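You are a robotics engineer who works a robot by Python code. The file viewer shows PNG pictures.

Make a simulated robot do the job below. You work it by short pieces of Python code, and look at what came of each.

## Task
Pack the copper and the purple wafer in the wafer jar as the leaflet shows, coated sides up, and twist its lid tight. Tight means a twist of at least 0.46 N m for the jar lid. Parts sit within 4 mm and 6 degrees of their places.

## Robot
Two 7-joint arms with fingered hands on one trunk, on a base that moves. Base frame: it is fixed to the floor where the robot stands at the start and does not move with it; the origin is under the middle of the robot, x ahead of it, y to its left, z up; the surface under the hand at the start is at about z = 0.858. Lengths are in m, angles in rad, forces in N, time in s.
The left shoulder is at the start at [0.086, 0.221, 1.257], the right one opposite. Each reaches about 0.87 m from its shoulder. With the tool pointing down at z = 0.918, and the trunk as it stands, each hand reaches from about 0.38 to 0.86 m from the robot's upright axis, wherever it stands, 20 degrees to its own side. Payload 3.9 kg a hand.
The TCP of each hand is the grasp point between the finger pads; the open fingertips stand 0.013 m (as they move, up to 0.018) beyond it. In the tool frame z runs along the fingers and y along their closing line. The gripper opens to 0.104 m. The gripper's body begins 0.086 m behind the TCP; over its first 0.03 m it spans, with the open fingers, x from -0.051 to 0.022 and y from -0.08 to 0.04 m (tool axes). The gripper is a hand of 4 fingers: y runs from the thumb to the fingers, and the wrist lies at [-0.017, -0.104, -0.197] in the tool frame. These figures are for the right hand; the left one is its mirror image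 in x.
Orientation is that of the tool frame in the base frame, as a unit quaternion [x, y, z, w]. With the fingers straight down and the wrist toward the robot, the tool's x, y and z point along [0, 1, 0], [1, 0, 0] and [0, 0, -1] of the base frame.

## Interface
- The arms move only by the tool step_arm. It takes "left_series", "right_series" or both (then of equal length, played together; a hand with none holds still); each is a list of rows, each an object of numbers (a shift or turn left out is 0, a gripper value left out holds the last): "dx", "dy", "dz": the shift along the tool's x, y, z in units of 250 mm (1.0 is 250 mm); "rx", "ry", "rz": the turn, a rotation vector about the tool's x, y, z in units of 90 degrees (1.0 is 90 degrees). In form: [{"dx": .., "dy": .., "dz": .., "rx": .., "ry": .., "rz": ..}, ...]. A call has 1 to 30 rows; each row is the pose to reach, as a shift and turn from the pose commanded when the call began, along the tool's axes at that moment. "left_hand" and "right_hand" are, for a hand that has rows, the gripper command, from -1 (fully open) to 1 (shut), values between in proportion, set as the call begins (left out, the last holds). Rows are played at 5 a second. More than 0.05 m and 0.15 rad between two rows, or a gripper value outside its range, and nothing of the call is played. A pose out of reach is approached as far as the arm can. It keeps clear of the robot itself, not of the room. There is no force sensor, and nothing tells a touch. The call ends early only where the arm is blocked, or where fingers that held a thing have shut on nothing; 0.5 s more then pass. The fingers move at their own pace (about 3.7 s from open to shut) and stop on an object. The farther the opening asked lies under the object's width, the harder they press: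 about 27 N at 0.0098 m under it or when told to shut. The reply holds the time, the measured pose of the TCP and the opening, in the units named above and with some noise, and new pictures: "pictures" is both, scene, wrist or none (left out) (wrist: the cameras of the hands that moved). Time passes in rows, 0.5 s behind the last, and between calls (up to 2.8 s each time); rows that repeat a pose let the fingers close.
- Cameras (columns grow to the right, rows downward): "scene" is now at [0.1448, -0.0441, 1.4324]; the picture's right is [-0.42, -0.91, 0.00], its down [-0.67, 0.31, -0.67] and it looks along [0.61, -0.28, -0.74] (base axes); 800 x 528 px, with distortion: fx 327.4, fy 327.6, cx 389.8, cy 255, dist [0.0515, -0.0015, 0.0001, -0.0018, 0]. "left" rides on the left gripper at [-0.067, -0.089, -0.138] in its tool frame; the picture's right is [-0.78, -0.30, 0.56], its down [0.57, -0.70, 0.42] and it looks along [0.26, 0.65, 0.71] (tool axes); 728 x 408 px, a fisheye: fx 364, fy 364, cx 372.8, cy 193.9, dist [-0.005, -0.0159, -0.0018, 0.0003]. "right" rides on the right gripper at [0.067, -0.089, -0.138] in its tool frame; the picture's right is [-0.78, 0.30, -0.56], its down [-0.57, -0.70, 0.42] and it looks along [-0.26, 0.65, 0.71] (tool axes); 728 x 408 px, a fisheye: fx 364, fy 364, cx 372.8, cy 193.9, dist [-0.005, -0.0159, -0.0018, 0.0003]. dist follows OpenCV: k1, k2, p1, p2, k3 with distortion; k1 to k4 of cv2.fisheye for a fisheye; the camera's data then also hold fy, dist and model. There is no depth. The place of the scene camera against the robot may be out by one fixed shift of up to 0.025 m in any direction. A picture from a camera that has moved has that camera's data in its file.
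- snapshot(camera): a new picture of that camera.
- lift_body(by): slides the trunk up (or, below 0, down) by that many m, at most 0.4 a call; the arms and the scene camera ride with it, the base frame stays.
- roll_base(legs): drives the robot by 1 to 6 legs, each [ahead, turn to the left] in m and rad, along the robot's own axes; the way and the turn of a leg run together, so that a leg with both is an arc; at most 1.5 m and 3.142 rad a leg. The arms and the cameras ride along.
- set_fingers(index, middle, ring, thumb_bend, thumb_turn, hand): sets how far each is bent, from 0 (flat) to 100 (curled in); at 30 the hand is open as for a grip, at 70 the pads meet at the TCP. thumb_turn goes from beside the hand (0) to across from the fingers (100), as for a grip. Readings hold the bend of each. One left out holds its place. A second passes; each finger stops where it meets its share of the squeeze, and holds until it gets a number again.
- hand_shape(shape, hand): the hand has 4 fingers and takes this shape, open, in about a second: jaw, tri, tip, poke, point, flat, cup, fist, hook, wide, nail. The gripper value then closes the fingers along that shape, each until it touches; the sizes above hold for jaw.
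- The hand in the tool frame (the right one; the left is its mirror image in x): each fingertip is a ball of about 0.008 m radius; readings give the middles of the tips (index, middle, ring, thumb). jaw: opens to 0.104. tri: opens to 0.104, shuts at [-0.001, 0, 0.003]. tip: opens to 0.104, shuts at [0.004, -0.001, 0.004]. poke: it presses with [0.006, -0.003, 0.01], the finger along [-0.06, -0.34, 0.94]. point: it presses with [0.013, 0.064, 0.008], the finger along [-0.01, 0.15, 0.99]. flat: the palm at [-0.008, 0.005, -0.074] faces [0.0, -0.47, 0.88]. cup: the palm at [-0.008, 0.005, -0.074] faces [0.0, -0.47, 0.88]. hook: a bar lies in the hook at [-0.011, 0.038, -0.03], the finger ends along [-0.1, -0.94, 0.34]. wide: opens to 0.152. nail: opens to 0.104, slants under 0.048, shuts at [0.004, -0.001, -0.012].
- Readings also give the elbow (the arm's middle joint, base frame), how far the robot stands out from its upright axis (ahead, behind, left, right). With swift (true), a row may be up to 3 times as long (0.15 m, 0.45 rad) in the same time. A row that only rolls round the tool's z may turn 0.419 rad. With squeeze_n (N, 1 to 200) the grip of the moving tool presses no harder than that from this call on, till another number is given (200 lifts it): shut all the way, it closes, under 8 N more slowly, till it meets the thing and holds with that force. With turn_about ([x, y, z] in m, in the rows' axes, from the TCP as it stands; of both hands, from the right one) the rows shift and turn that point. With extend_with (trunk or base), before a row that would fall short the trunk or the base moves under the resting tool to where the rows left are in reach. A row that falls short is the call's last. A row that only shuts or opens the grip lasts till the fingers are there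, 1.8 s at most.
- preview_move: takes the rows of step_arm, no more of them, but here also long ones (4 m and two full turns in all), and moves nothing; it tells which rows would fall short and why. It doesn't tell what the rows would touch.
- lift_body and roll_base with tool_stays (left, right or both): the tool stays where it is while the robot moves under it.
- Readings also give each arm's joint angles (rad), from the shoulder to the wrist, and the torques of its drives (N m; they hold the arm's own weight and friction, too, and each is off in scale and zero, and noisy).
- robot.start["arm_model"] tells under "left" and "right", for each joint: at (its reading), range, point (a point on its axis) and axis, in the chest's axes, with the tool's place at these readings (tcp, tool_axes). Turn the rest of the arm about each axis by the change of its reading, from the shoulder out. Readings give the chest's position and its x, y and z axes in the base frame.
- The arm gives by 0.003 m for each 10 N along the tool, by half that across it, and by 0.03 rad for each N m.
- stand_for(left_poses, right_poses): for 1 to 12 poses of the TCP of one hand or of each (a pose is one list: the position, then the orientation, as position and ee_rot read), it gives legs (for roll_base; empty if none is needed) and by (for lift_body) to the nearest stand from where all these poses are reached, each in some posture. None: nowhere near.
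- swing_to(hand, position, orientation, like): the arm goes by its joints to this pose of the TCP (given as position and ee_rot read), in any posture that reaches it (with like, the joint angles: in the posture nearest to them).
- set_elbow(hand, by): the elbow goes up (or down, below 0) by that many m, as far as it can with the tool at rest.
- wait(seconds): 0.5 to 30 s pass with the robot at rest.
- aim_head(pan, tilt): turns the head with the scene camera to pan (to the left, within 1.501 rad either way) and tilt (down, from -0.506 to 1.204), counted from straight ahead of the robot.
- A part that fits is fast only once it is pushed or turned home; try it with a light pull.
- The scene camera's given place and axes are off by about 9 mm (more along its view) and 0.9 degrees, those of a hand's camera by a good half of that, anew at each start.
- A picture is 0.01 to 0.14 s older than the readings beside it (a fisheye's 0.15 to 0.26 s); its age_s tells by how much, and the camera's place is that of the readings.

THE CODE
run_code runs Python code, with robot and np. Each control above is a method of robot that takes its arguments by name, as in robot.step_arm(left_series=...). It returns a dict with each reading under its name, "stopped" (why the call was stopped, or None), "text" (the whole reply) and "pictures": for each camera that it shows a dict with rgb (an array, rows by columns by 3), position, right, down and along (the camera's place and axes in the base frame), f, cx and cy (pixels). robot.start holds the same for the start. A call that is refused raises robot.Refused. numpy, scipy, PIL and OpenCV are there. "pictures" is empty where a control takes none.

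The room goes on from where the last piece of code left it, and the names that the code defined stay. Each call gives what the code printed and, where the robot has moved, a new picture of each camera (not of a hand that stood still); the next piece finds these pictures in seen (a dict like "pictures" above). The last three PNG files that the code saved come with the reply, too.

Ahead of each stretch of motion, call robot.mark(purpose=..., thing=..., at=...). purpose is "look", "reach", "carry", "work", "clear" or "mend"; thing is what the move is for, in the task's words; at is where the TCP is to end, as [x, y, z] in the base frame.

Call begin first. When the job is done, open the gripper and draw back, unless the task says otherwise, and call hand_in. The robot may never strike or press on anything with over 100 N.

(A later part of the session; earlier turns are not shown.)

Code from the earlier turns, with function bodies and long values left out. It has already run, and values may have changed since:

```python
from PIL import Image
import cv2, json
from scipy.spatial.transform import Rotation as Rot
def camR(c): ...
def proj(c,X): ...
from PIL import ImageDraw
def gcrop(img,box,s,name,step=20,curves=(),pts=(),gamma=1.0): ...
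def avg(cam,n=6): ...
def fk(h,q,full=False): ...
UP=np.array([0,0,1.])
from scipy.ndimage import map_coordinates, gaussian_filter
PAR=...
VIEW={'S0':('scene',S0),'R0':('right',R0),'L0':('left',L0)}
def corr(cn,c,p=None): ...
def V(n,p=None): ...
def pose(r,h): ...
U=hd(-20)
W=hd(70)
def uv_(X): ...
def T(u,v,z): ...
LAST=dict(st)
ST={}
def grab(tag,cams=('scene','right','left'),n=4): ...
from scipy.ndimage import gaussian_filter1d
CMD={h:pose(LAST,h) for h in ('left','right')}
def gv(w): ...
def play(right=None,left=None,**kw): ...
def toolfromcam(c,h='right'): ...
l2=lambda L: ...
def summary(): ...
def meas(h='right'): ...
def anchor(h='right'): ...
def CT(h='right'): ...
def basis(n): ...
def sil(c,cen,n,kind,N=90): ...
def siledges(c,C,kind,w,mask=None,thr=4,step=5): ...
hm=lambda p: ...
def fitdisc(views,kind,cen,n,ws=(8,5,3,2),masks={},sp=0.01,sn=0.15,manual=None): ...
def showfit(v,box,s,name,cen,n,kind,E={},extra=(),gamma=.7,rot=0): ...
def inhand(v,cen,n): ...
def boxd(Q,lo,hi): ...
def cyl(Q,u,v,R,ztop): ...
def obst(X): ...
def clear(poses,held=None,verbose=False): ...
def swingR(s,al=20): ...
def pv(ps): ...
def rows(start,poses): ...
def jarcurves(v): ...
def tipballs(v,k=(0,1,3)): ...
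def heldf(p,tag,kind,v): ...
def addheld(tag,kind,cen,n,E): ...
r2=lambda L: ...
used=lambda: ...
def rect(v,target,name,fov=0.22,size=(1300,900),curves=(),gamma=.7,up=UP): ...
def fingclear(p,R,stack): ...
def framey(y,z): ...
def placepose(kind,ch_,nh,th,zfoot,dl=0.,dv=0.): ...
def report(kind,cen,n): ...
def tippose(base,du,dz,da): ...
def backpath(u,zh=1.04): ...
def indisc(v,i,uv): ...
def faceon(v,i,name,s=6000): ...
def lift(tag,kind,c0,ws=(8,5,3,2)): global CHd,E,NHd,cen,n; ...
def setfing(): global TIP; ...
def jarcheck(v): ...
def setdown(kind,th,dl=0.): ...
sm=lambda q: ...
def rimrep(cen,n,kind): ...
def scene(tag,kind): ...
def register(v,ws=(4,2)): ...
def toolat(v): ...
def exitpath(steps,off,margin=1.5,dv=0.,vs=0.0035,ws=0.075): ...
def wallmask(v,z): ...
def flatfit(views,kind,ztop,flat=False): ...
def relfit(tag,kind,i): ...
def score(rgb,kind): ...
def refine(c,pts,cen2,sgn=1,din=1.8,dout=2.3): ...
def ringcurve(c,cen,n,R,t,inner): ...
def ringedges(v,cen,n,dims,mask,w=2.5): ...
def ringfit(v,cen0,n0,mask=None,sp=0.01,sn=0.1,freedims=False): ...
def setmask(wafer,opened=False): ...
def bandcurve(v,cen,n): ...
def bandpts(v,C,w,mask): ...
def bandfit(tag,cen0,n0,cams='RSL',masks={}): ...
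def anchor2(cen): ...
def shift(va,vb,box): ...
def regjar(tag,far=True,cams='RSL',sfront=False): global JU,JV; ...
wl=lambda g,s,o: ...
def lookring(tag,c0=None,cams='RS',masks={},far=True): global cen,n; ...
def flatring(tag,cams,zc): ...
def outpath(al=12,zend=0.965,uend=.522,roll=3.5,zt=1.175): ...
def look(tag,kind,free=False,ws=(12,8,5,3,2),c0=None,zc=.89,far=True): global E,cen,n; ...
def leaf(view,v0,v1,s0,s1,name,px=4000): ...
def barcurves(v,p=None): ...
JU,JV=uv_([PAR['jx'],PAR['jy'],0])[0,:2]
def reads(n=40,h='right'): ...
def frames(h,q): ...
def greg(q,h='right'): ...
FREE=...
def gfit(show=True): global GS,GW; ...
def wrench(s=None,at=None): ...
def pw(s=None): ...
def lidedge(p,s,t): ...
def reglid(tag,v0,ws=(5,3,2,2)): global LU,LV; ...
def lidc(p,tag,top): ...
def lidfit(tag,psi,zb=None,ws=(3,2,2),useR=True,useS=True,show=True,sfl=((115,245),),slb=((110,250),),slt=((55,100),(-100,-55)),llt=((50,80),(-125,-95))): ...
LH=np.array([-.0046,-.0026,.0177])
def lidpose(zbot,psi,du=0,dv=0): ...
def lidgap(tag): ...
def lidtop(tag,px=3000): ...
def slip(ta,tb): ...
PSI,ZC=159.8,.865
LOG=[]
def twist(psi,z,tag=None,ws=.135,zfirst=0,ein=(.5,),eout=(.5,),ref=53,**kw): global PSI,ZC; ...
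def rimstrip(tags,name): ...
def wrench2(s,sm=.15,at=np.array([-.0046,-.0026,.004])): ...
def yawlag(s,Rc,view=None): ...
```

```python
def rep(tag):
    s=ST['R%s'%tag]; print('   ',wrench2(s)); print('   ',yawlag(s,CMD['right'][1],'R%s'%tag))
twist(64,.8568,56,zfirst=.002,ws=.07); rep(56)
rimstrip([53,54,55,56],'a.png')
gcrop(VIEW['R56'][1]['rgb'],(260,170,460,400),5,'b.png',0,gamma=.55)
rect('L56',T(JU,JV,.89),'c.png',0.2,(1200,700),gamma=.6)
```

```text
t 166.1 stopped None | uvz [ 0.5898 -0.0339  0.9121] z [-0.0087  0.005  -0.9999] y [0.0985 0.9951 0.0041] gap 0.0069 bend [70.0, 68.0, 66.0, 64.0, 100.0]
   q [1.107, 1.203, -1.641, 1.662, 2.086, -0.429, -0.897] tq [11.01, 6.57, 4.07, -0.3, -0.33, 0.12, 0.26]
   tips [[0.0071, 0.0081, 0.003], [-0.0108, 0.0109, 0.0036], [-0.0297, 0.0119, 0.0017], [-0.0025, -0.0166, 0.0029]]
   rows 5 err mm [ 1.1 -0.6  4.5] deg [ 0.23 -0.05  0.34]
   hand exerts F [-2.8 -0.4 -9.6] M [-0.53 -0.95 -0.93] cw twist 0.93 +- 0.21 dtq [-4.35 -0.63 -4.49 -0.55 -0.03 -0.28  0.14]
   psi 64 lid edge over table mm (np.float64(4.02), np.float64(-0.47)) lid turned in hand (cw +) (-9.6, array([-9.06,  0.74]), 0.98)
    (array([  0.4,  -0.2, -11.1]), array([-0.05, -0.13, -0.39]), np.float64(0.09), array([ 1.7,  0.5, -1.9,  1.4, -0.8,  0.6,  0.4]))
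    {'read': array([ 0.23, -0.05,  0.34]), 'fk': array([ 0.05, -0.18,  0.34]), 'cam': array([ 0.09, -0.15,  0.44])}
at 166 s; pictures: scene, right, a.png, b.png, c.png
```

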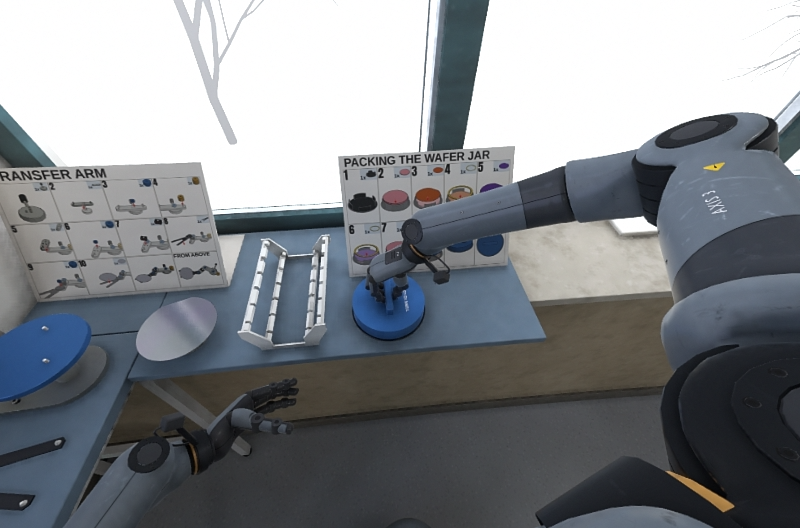

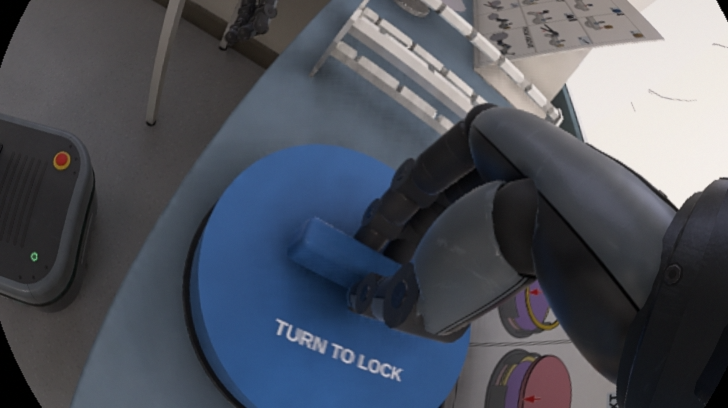

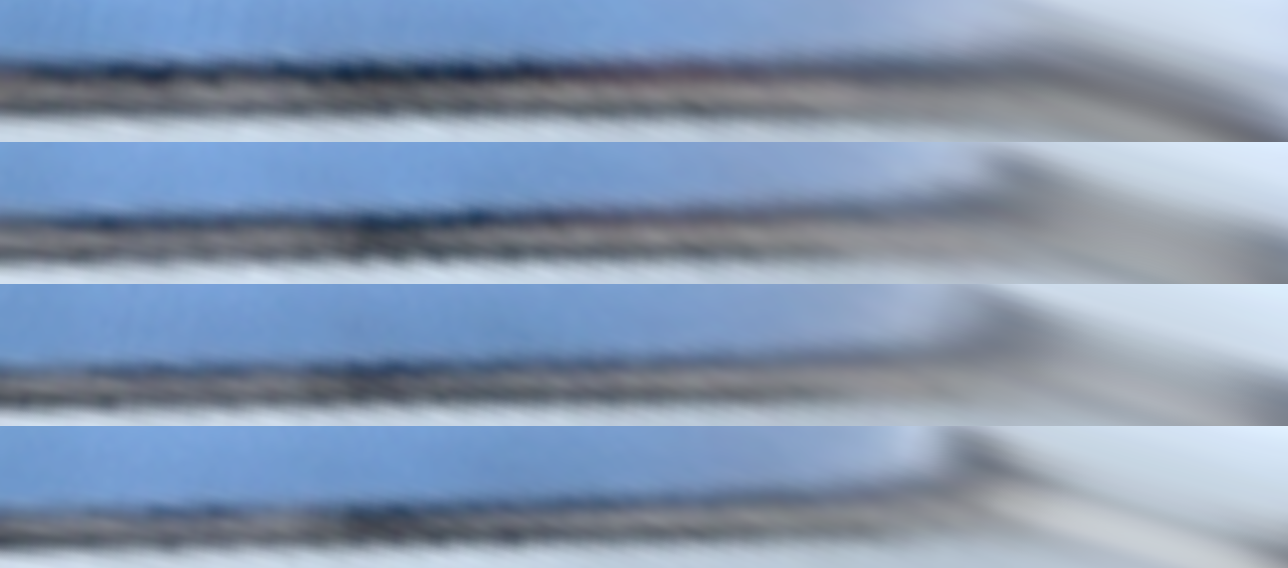

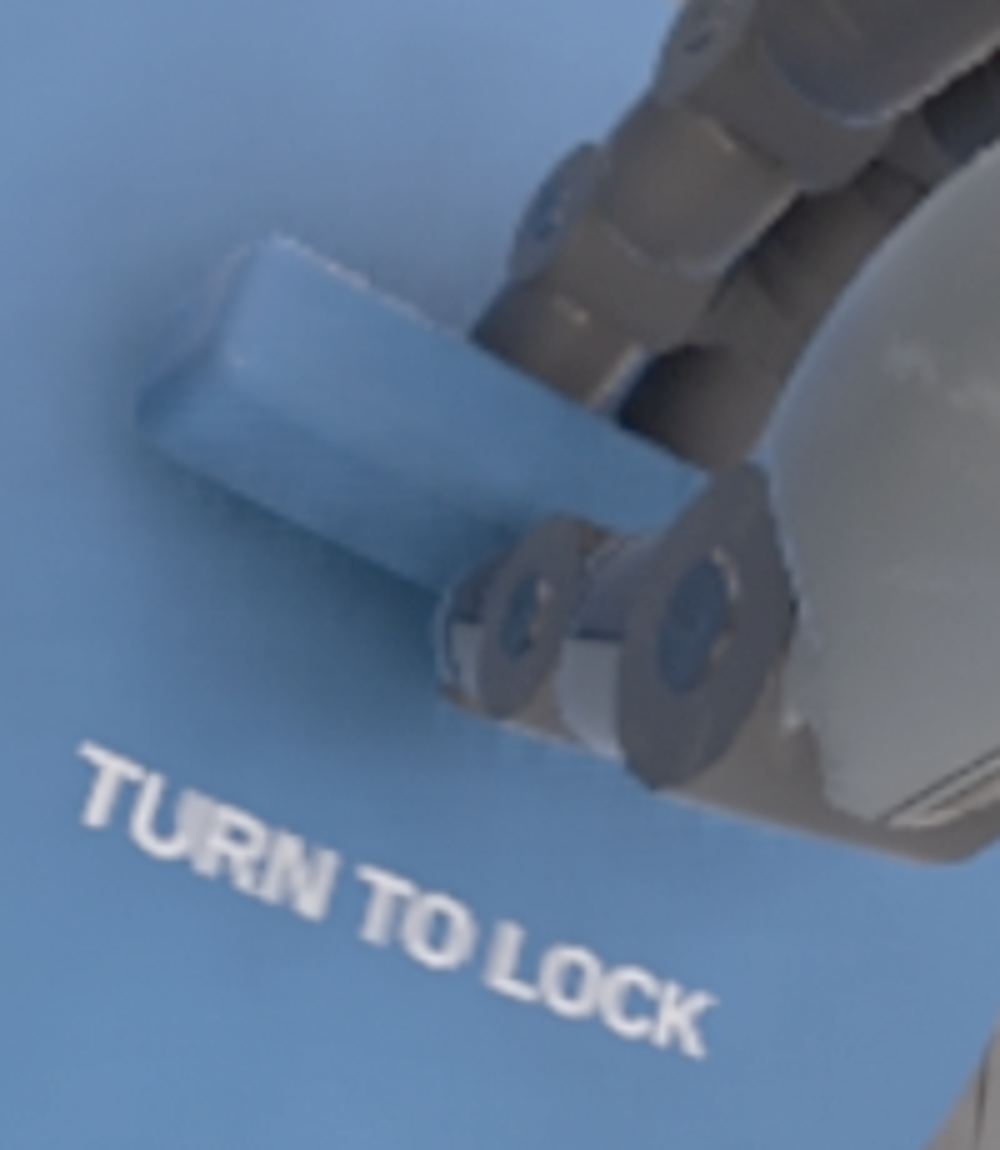

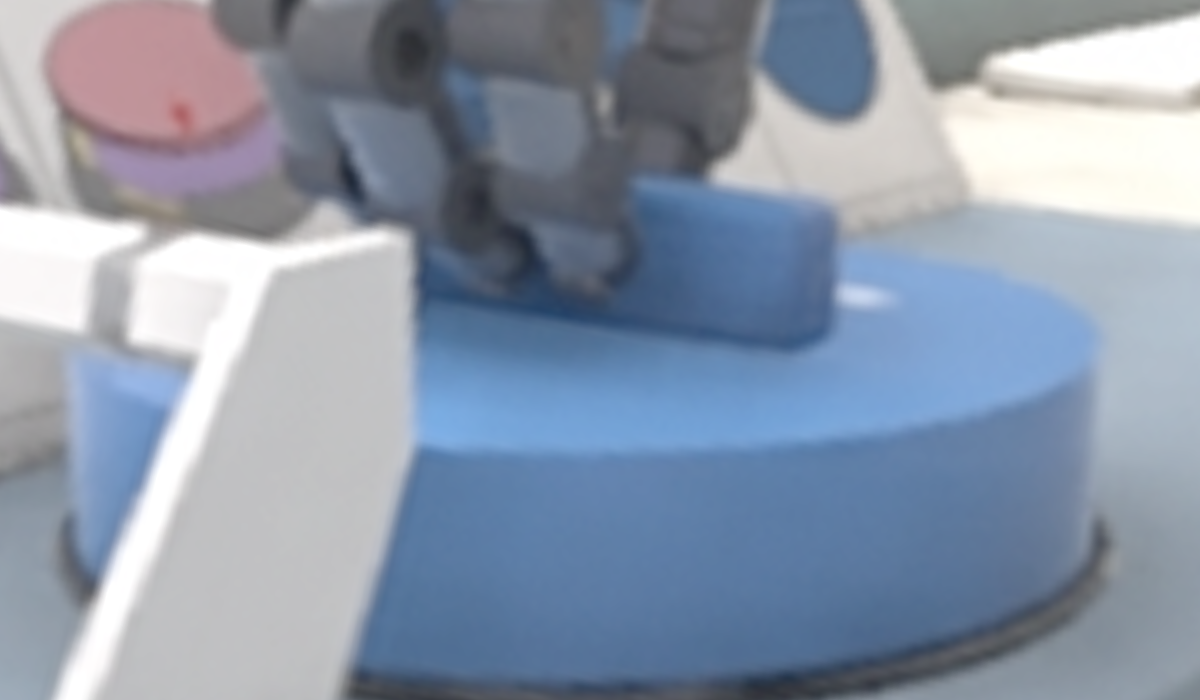

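```python
VIEW['L56']=('left',avg('left',24)); VIEW['R56']=('right',avg('right',16))
def gapprof(tag):
    c=V('L53'); im=VIEW['L%s'%tag][1]['rgb'].astype(float); A=np.radians(np.arange(112,215,1.))
    sh=shift('L53','L%s'%tag,(560,10,680,80)); g,o=lidgap(tag)
    zs=np.arange(.8600,.8640,.0002)+o/1000
    P=T(JU,JV,0)+.0845*(np.cos(A)[:,None,None]*U+np.sin(A)[:,None,None]*W)+zs[None,:,None]*UP
    q=proj(c,P.reshape(-1,3)); f=im[...,0]+im[...,2]*.6-1.6*im[...,1]
    print(tag,'cam shift',sh,shift('L53','L%s'%tag,(440,20,500,130)),g,o)
    return gaussian_filter1d(map_coordinates(f,[q[:,1],q[:,0]],order=1).reshape(len(A),-1).mean(1),1.5)
im=Image.new('RGB',(1100,600),'white'); d=ImageDraw.Draw(im)
for t,col in zip((53,54,55,56),('red','green','blue','black')):
    y=gapprof(t); d.line([(20+i*10,400-30*(v-np.median(y))) for i,v in enumerate(y)],fill=col,width=2)
for a in range(120,215,10): d.text((20+(a-112)*10,580),str(a),fill='black')
im.save('a.png')
o=[]
for t in (52,53,54,55,56):
    c=V('R%d'%t); A=np.radians(np.arange(180,370,.14)); rs=np.arange(.079,.093,.0001)
    P=T(JU,JV,.8614)+rs[:,None,None]*(np.cos(A)[None,:,None]*U+np.sin(A)[None,:,None]*W)
    q=proj(c,P.reshape(-1,3)).reshape(len(rs),len(A),2).astype(np.float32)
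    o.append(cv2.remap((255*np.clip(c['rgb']/70.,0,1)).astype(np.uint8),q[...,0],q[...,1],cv2.INTER_CUBIC))
Image.fromarray(np.vstack(o)).save('b.png')
rimstrip([53,54,55,56],'c.png')
```

```text
53 cam shift [ 0.06 -0.03] [ 0.02 -0.01] 5.71 -0.24
54 cam shift [-0.58 -0.19] [-0.46 -0.65] 4.93 -0.43
55 cam shift [-1.24 -0.45] [-1.06 -1.08] 4.12 -0.75
56 cam shift [-1.19 -0.35] [-0.77 -1.03] 4.01 -0.47
at 166 s; pictures: a.png, b.png, c.png
```

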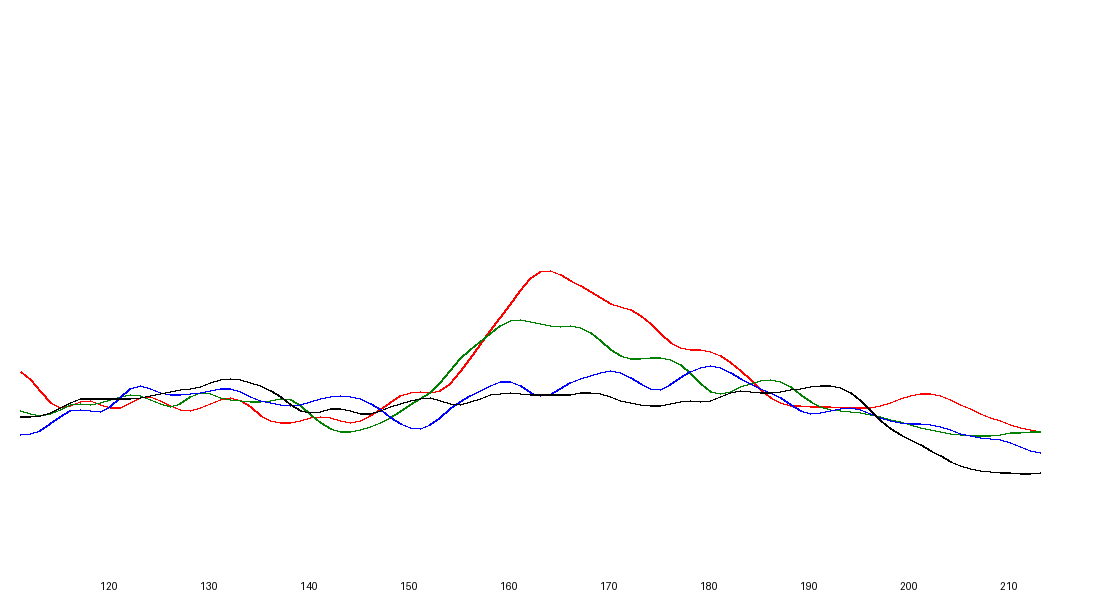

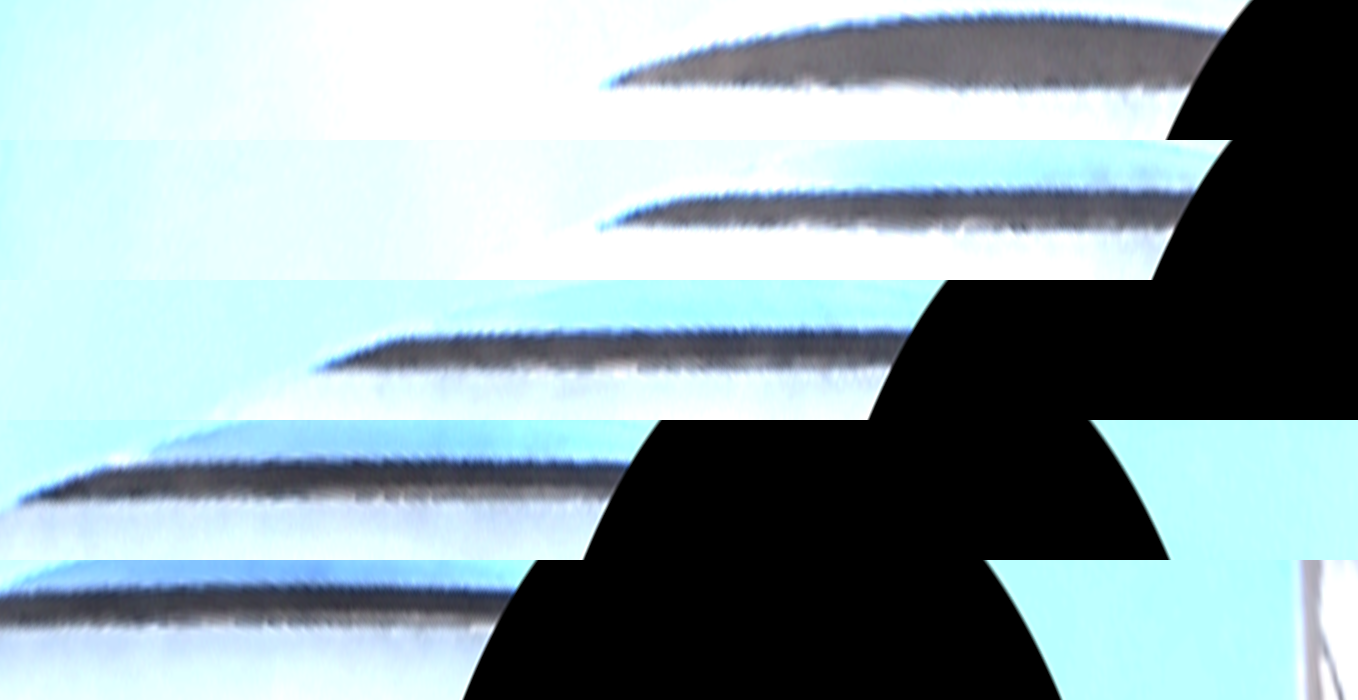

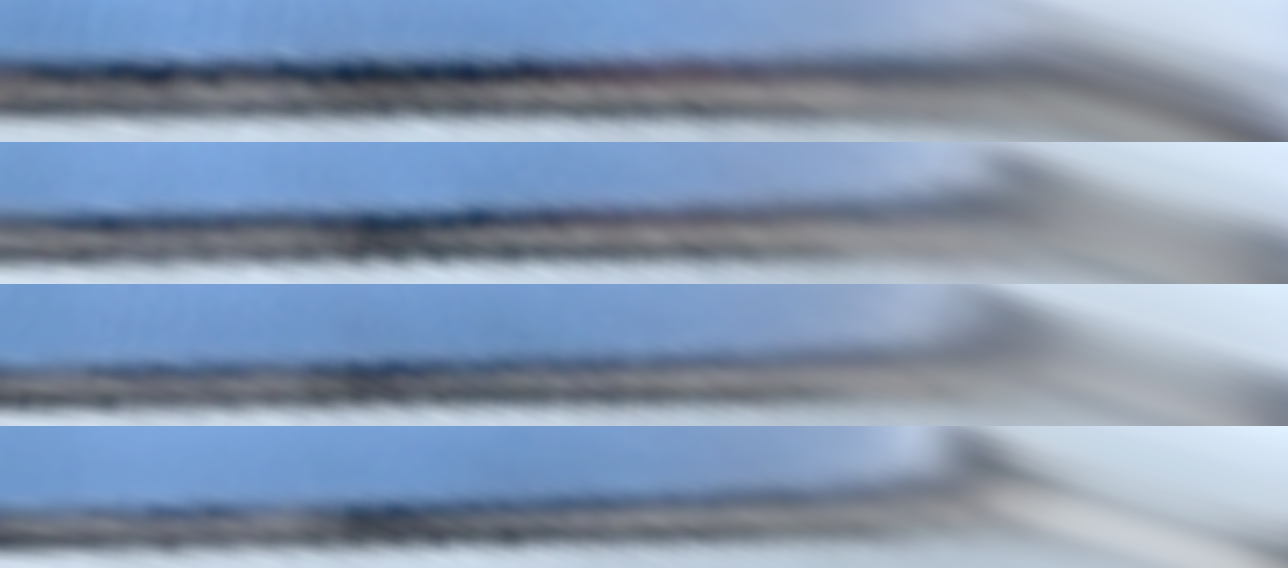

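```python
twist(48,.852,57,zfirst=.0045,ws=.06,ein=(.2,.5)); rep(57)
x=lidfit(57,48,llt=((40,75),(-125,-95)),zb=.8628,show=False)
rimstrip([54,55,56,57],'a.png')
gcrop(VIEW['R57'][1]['rgb'],(260,170,460,400),5,'b.png',0,gamma=.55)
rect('L57',T(JU,JV,.89),'c.png',0.2,(1200,700),gamma=.6)
```

```text
t 168.0 stopped None | uvz [ 0.5907 -0.0294  0.9112] z [ 0.0021  0.006  -1.    ] y [0.3602 0.9329 0.0063] gap 0.0076 bend [71.0, 68.0, 63.0, 63.0, 100.0]
   q [1.548, 1.073, -2.299, 1.77, 2.004, 0.058, -0.351] tq [7.97, 2.67, 0.36, -1.25, 0.36, -0.84, 0.26]
   tips [[0.007, 0.006, 0.0038], [-0.0108, 0.0109, 0.0036], [-0.0315, 0.0177, 0.0019], [-0.0061, -0.0168, 0.0025]]
   rows 7 err mm [1.  2.9 8.4] deg [ 0.14 -0.63  0.89]
   hand exerts F [ -1.1   2.1 -18.9] M [-1.39 -1.44 -1.66] cw twist 1.66 +- 0.74 dtq [-7.92 -1.92 -5.84  0.12  0.83 -1.51  0.14]
   psi 48 lid edge over table mm (np.float64(4.19), np.float64(-0.67)) lid turned in hand (cw +) (-19.57, array([-19.16,   2.73]), 0.98)
    (array([  2.1,  -0.1, -19.7]), array([-0.04,  0.01, -0.47]), np.float64(0.1), array([ 1.1, -0.8, -0.6, -0.2,  0.4, -0.1, -0.1]))
    {'read': array([ 0.14, -0.63,  0.89]), 'fk': array([ 0.15, -0.67,  0.77]), 'cam': array([ 0.17, -0.54,  0.77])}
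lid bottom off jar mm [-0.1  0.6] z 0.8624 leans deg (to u, to v) [0.59 0.16] [('L', 20, 0.42), ('L', 24, 0.61), ('L', 12, 0.71), ('S', 33, 0.35), ('S', 14, 1.48), ('S', 24, 0.57), ('R', 25, 0.18), ('R', 15, 0.12), ('R', 16, 0.36)]
 tool-cmd [-2.9  1.6  8. ] lid top in hand [-7.7 -3.3 16.1] normal in hand deg [-0.35  0.62]
at 168 s; pictures: scene, right, a.png, b.png, c.png
```

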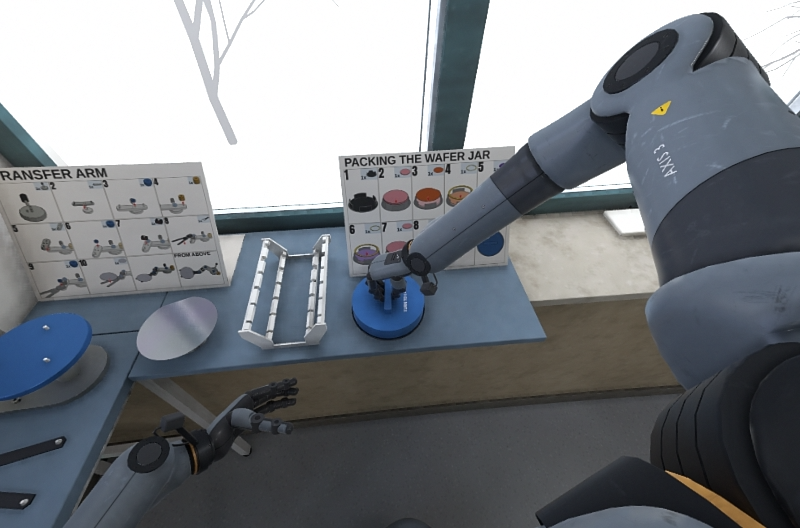

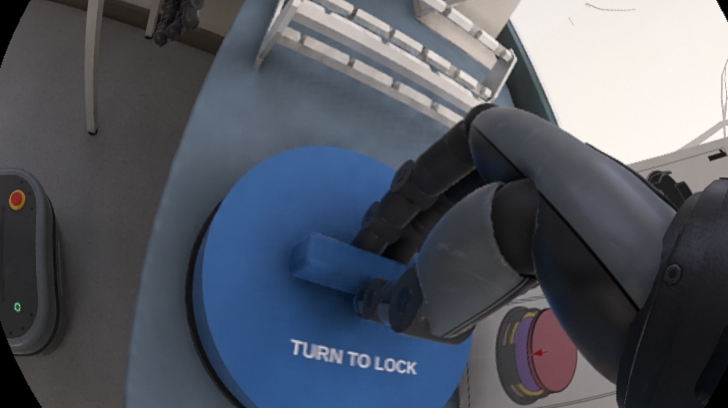

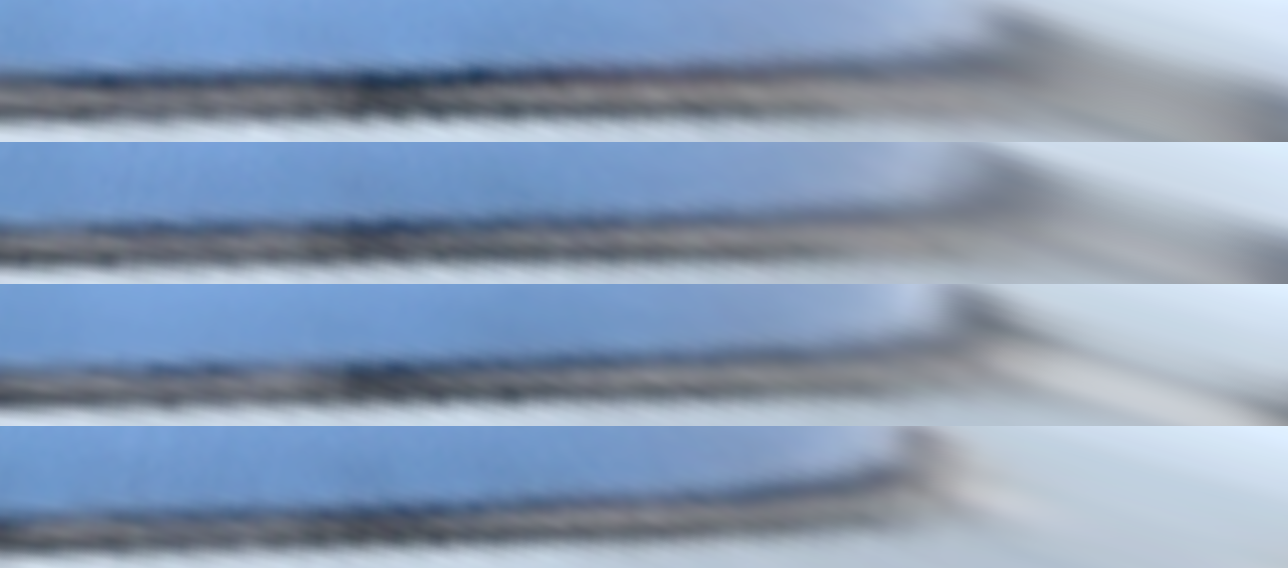

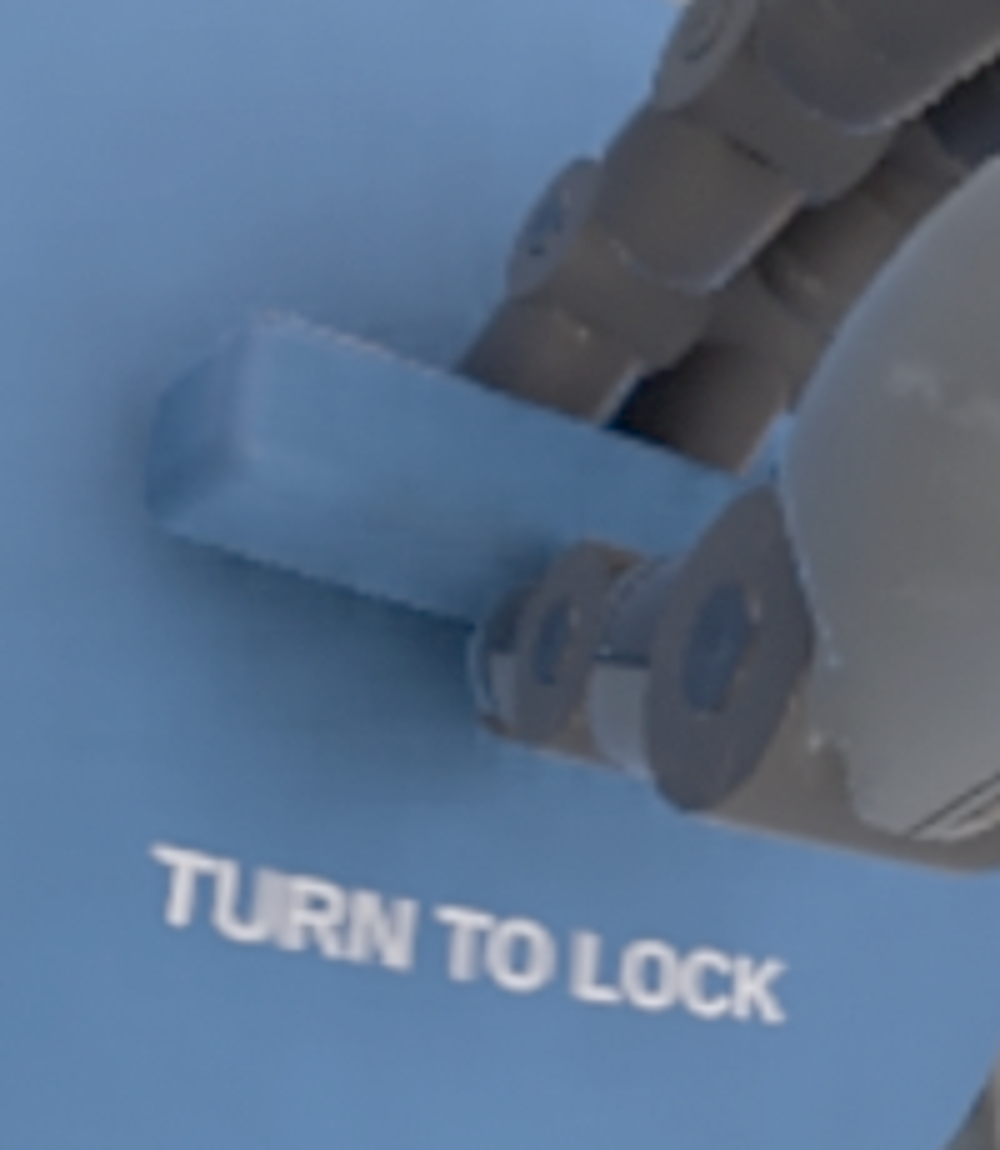

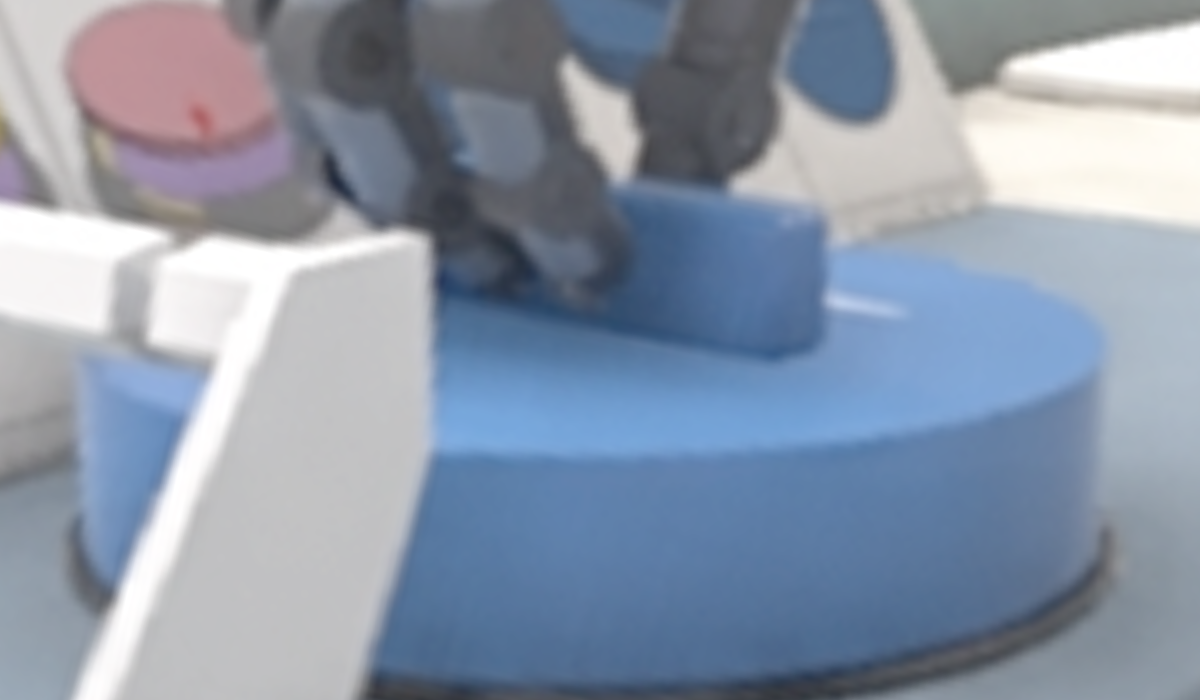

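```python
def wind(dpsi,dz,piv=(-.008,.004),w=(0,.2,.6,1,1,1,1,.6),nz=3):
    p0,R0=CMD['right']; c=p0+R0@np.r_[piv,0]; s=np.cumsum(w)/np.sum(w); out=[]
    for i,t in enumerate(s):
        Q=Rot.from_rotvec(-UP*np.radians(dpsi)*t).as_matrix(); out.append((c+Q@(p0-c)-UP*dz*min(1,(i+1)/nz),Q@R0))
    return out
ps=wind(15,.0065); t=pv(ps); print(t); assert 'every row' in t
play(ps); pw(); grab(58); rep(58); print(lidgap(58),slip(57,58))
rimstrip([55,56,57,58],'a.png')
gcrop(VIEW['R58'][1]['rgb'],(260,170,460,400),5,'b.png',0,gamma=.55)
rect('L58',T(JU,JV,.89),'c.png',0.2,(1200,700),gamma=.6)
```

```text
every row is in reach
t 169.9 stopped None | uvz [ 0.591  -0.0274  0.912 ] z [ 0.013   0.0063 -0.9999] y [0.5848 0.8111 0.0127] gap 0.0082 bend [72.0, 68.0, 61.0, 62.0, 100.0]
   q [1.744, 0.826, -2.573, 1.777, 2.541, 0.312, -0.412] tq [2.49, 0.19, -2.06, 1.39, 1.02, -1.97, 0.47]
   tips [[0.0068, 0.0043, 0.0021], [-0.0112, 0.0109, 0.0026], [-0.0306, 0.0192, 0.0005], [-0.0089, -0.0178, 0.0023]]
   rows 8 err mm [ 1.3  2.5 15.7] deg [ 0.03 -1.19  1.2 ]
   hand exerts F [  2.    0.6 -32.2] M [ 0.02  0.25 -0.61] cw twist 0.61 +- 0.19 dtq [-14.12  -3.71  -5.84   3.59   1.38  -2.63   0.35]
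    (array([  1.5,   0.8, -32.7]), array([-0.03,  0.09, -0.7 ]), np.float64(0.09), array([ 0.5, -0.6, -0.4, -0.4, -0.6, -0.6,  0.4]))
    {'read': array([ 0.03, -1.19,  1.2 ]), 'fk': array([-0.1 , -1.2 ,  1.13]), 'cam': array([ 0.08, -1.06,  1.11])}
(np.float64(4.2), np.float64(-1.31)) (-6.67, array([-7.31,  0.06]), 0.99)
at 170 s; pictures: scene, right, a.png, b.png, c.png
```

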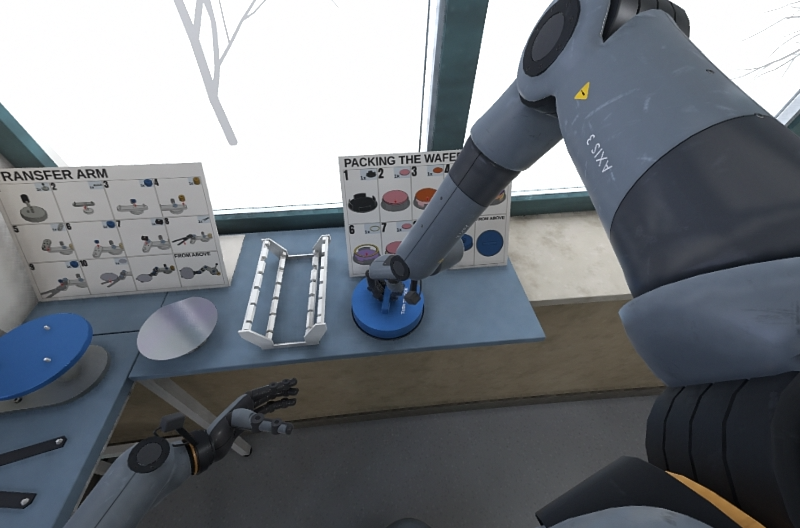

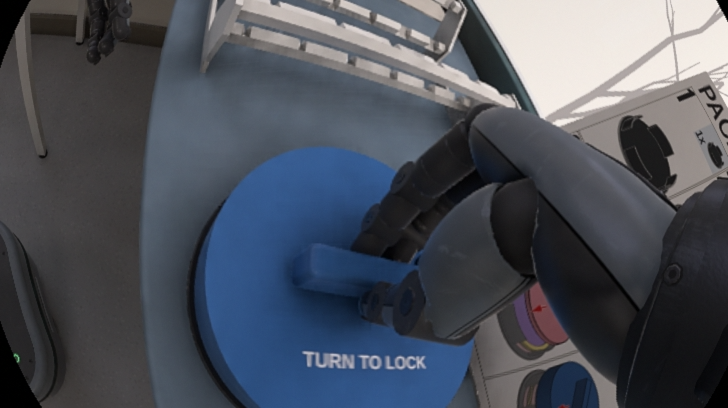

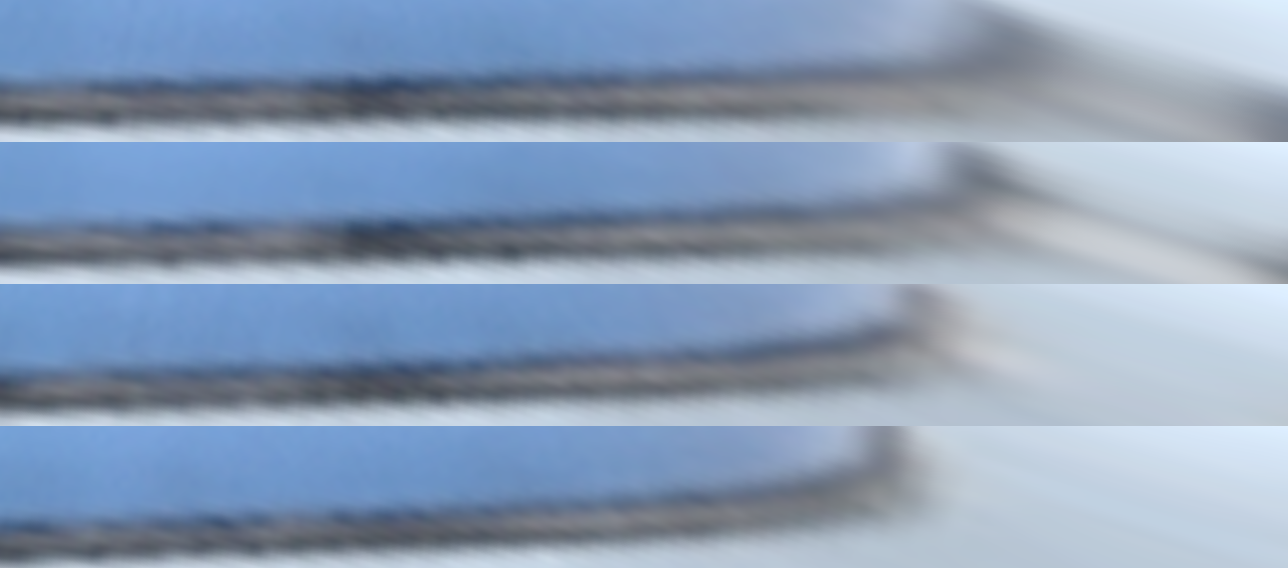

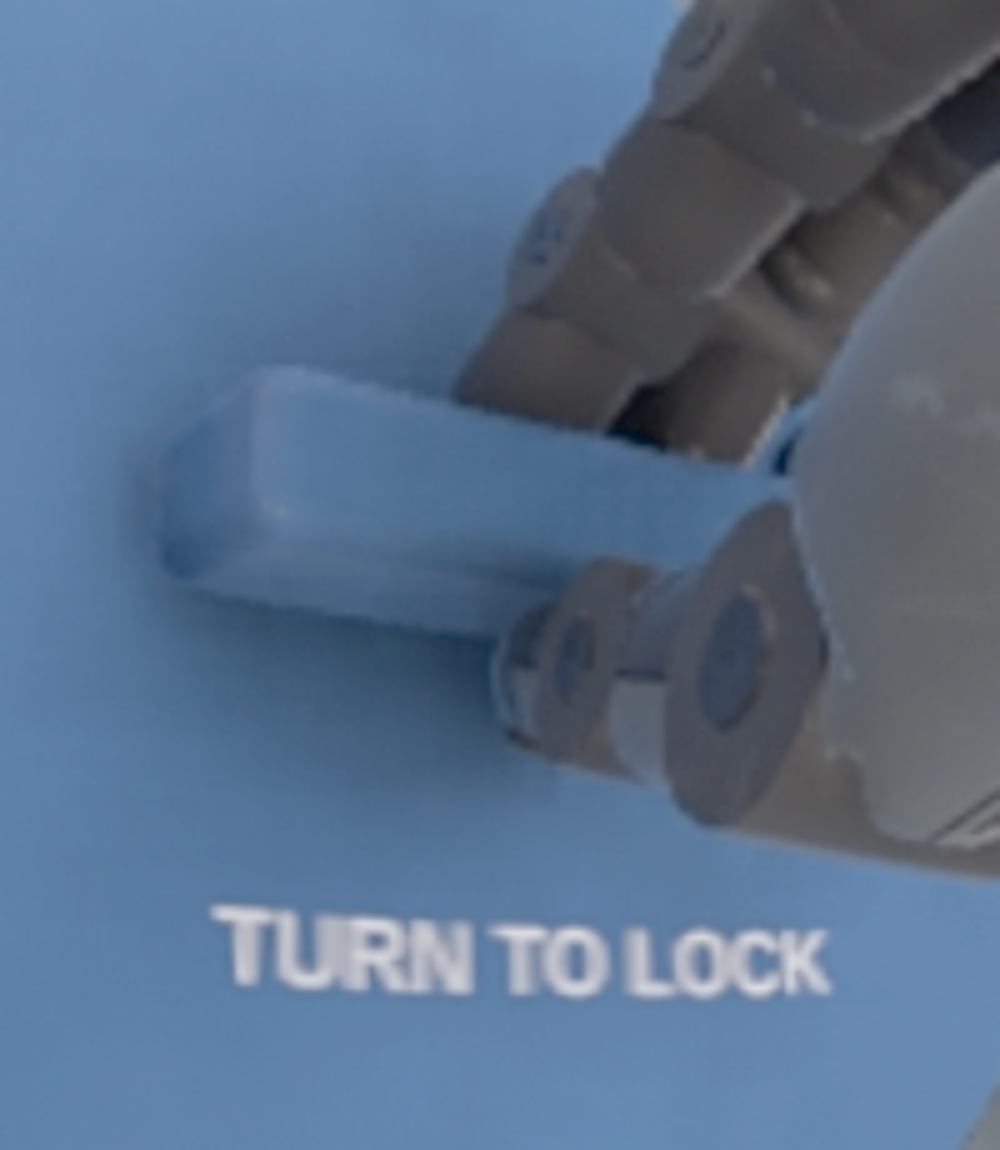

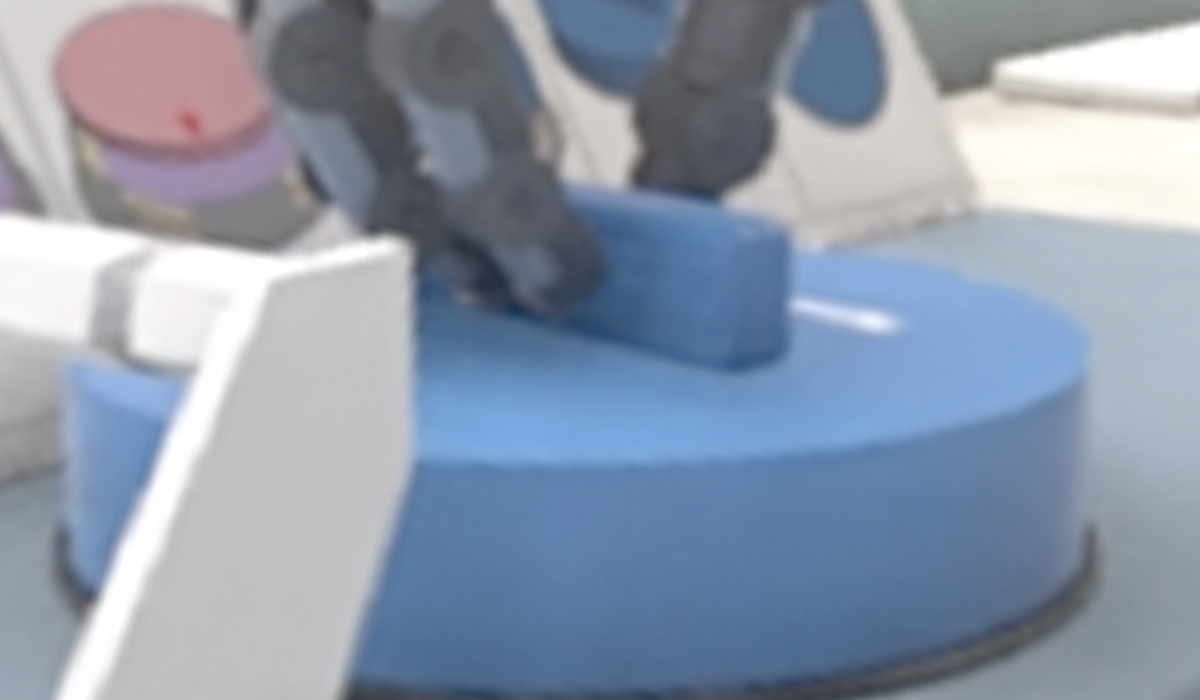

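```python
p0,R0=CMD['right']; c=p0+R0@np.r_[-.008,.004,0]; ps=[]
for t,dz in zip((.08,.24,.42,.60,.76,.89,.97,1,1),(.0008,.003,.006,.009,.012,.015,.0175,.0192,.020)):
    Q=Rot.from_rotvec(UP*np.radians(18)*t).as_matrix(); ps.append((c+Q@(p0-c)+UP*dz,Q@R0))
t=pv(ps); print(t); assert 'every row' in t
robot.mark(purpose='work',thing='jar lid',at=[float(x) for x in ps[-1][0]])
play(ps); pw(); grab(59); rep(59); print(lidgap(59),slip(56,59))
rimstrip([53,56,58,59],'a.png')
gcrop(VIEW['R59'][1]['rgb'],(260,170,460,400),5,'b.png',0,gamma=.55)
rect('L59',T(JU,JV,.88),'c.png',0.22,(1200,700),gamma=.6)
```

```text
every row is in reach
t 172.2 stopped None | uvz [ 0.5903 -0.0334  0.9136] z [-0.012   0.0039 -0.9999] y [ 0.3239  0.9461 -0.0002] gap 0.0082 bend [70.0, 67.0, 65.0, 63.0, 100.0]
   q [1.419, 1.168, -2.107, 1.772, 1.948, -0.08, -0.426] tq [17.42, 5.38, 8.06, -1.02, -0.57, 1.04, 0.15]
   tips [[0.0079, 0.0096, 0.0023], [-0.0108, 0.0124, 0.0039], [-0.0306, 0.0153, 0.0006], [-0.004, -0.0163, 0.0017]]
   rows 9 err mm [ 0.6 -0.7 -2.7] deg [0.04 0.17 0.1 ]
   hand exerts F [-4.1  2.8  3.7] M [-1.65 -1.84 -1.51] cw twist 1.51 +- 0.82 dtq [ 1.98  0.08  0.88 -0.23 -0.08  0.4   0.03]
    (array([0.5, 0.4, 2.3]), array([ 0.  , -0.04, -0.05]), np.float64(0.1), array([ 1.8, -0.7, -1.3,  0.2, -0. ,  0.4,  0.1]))
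    {'read': array([0.04, 0.17, 0.1 ]), 'fk': array([0.02, 0.16, 0.05]), 'cam': array([0.17, 0.36, 0.16])}
(np.float64(3.83), np.float64(0.71)) (-2.75, array([-3.46,  1.02]), 0.99)
at 172 s; pictures: scene, right, left, a.png, b.png, c.png
```

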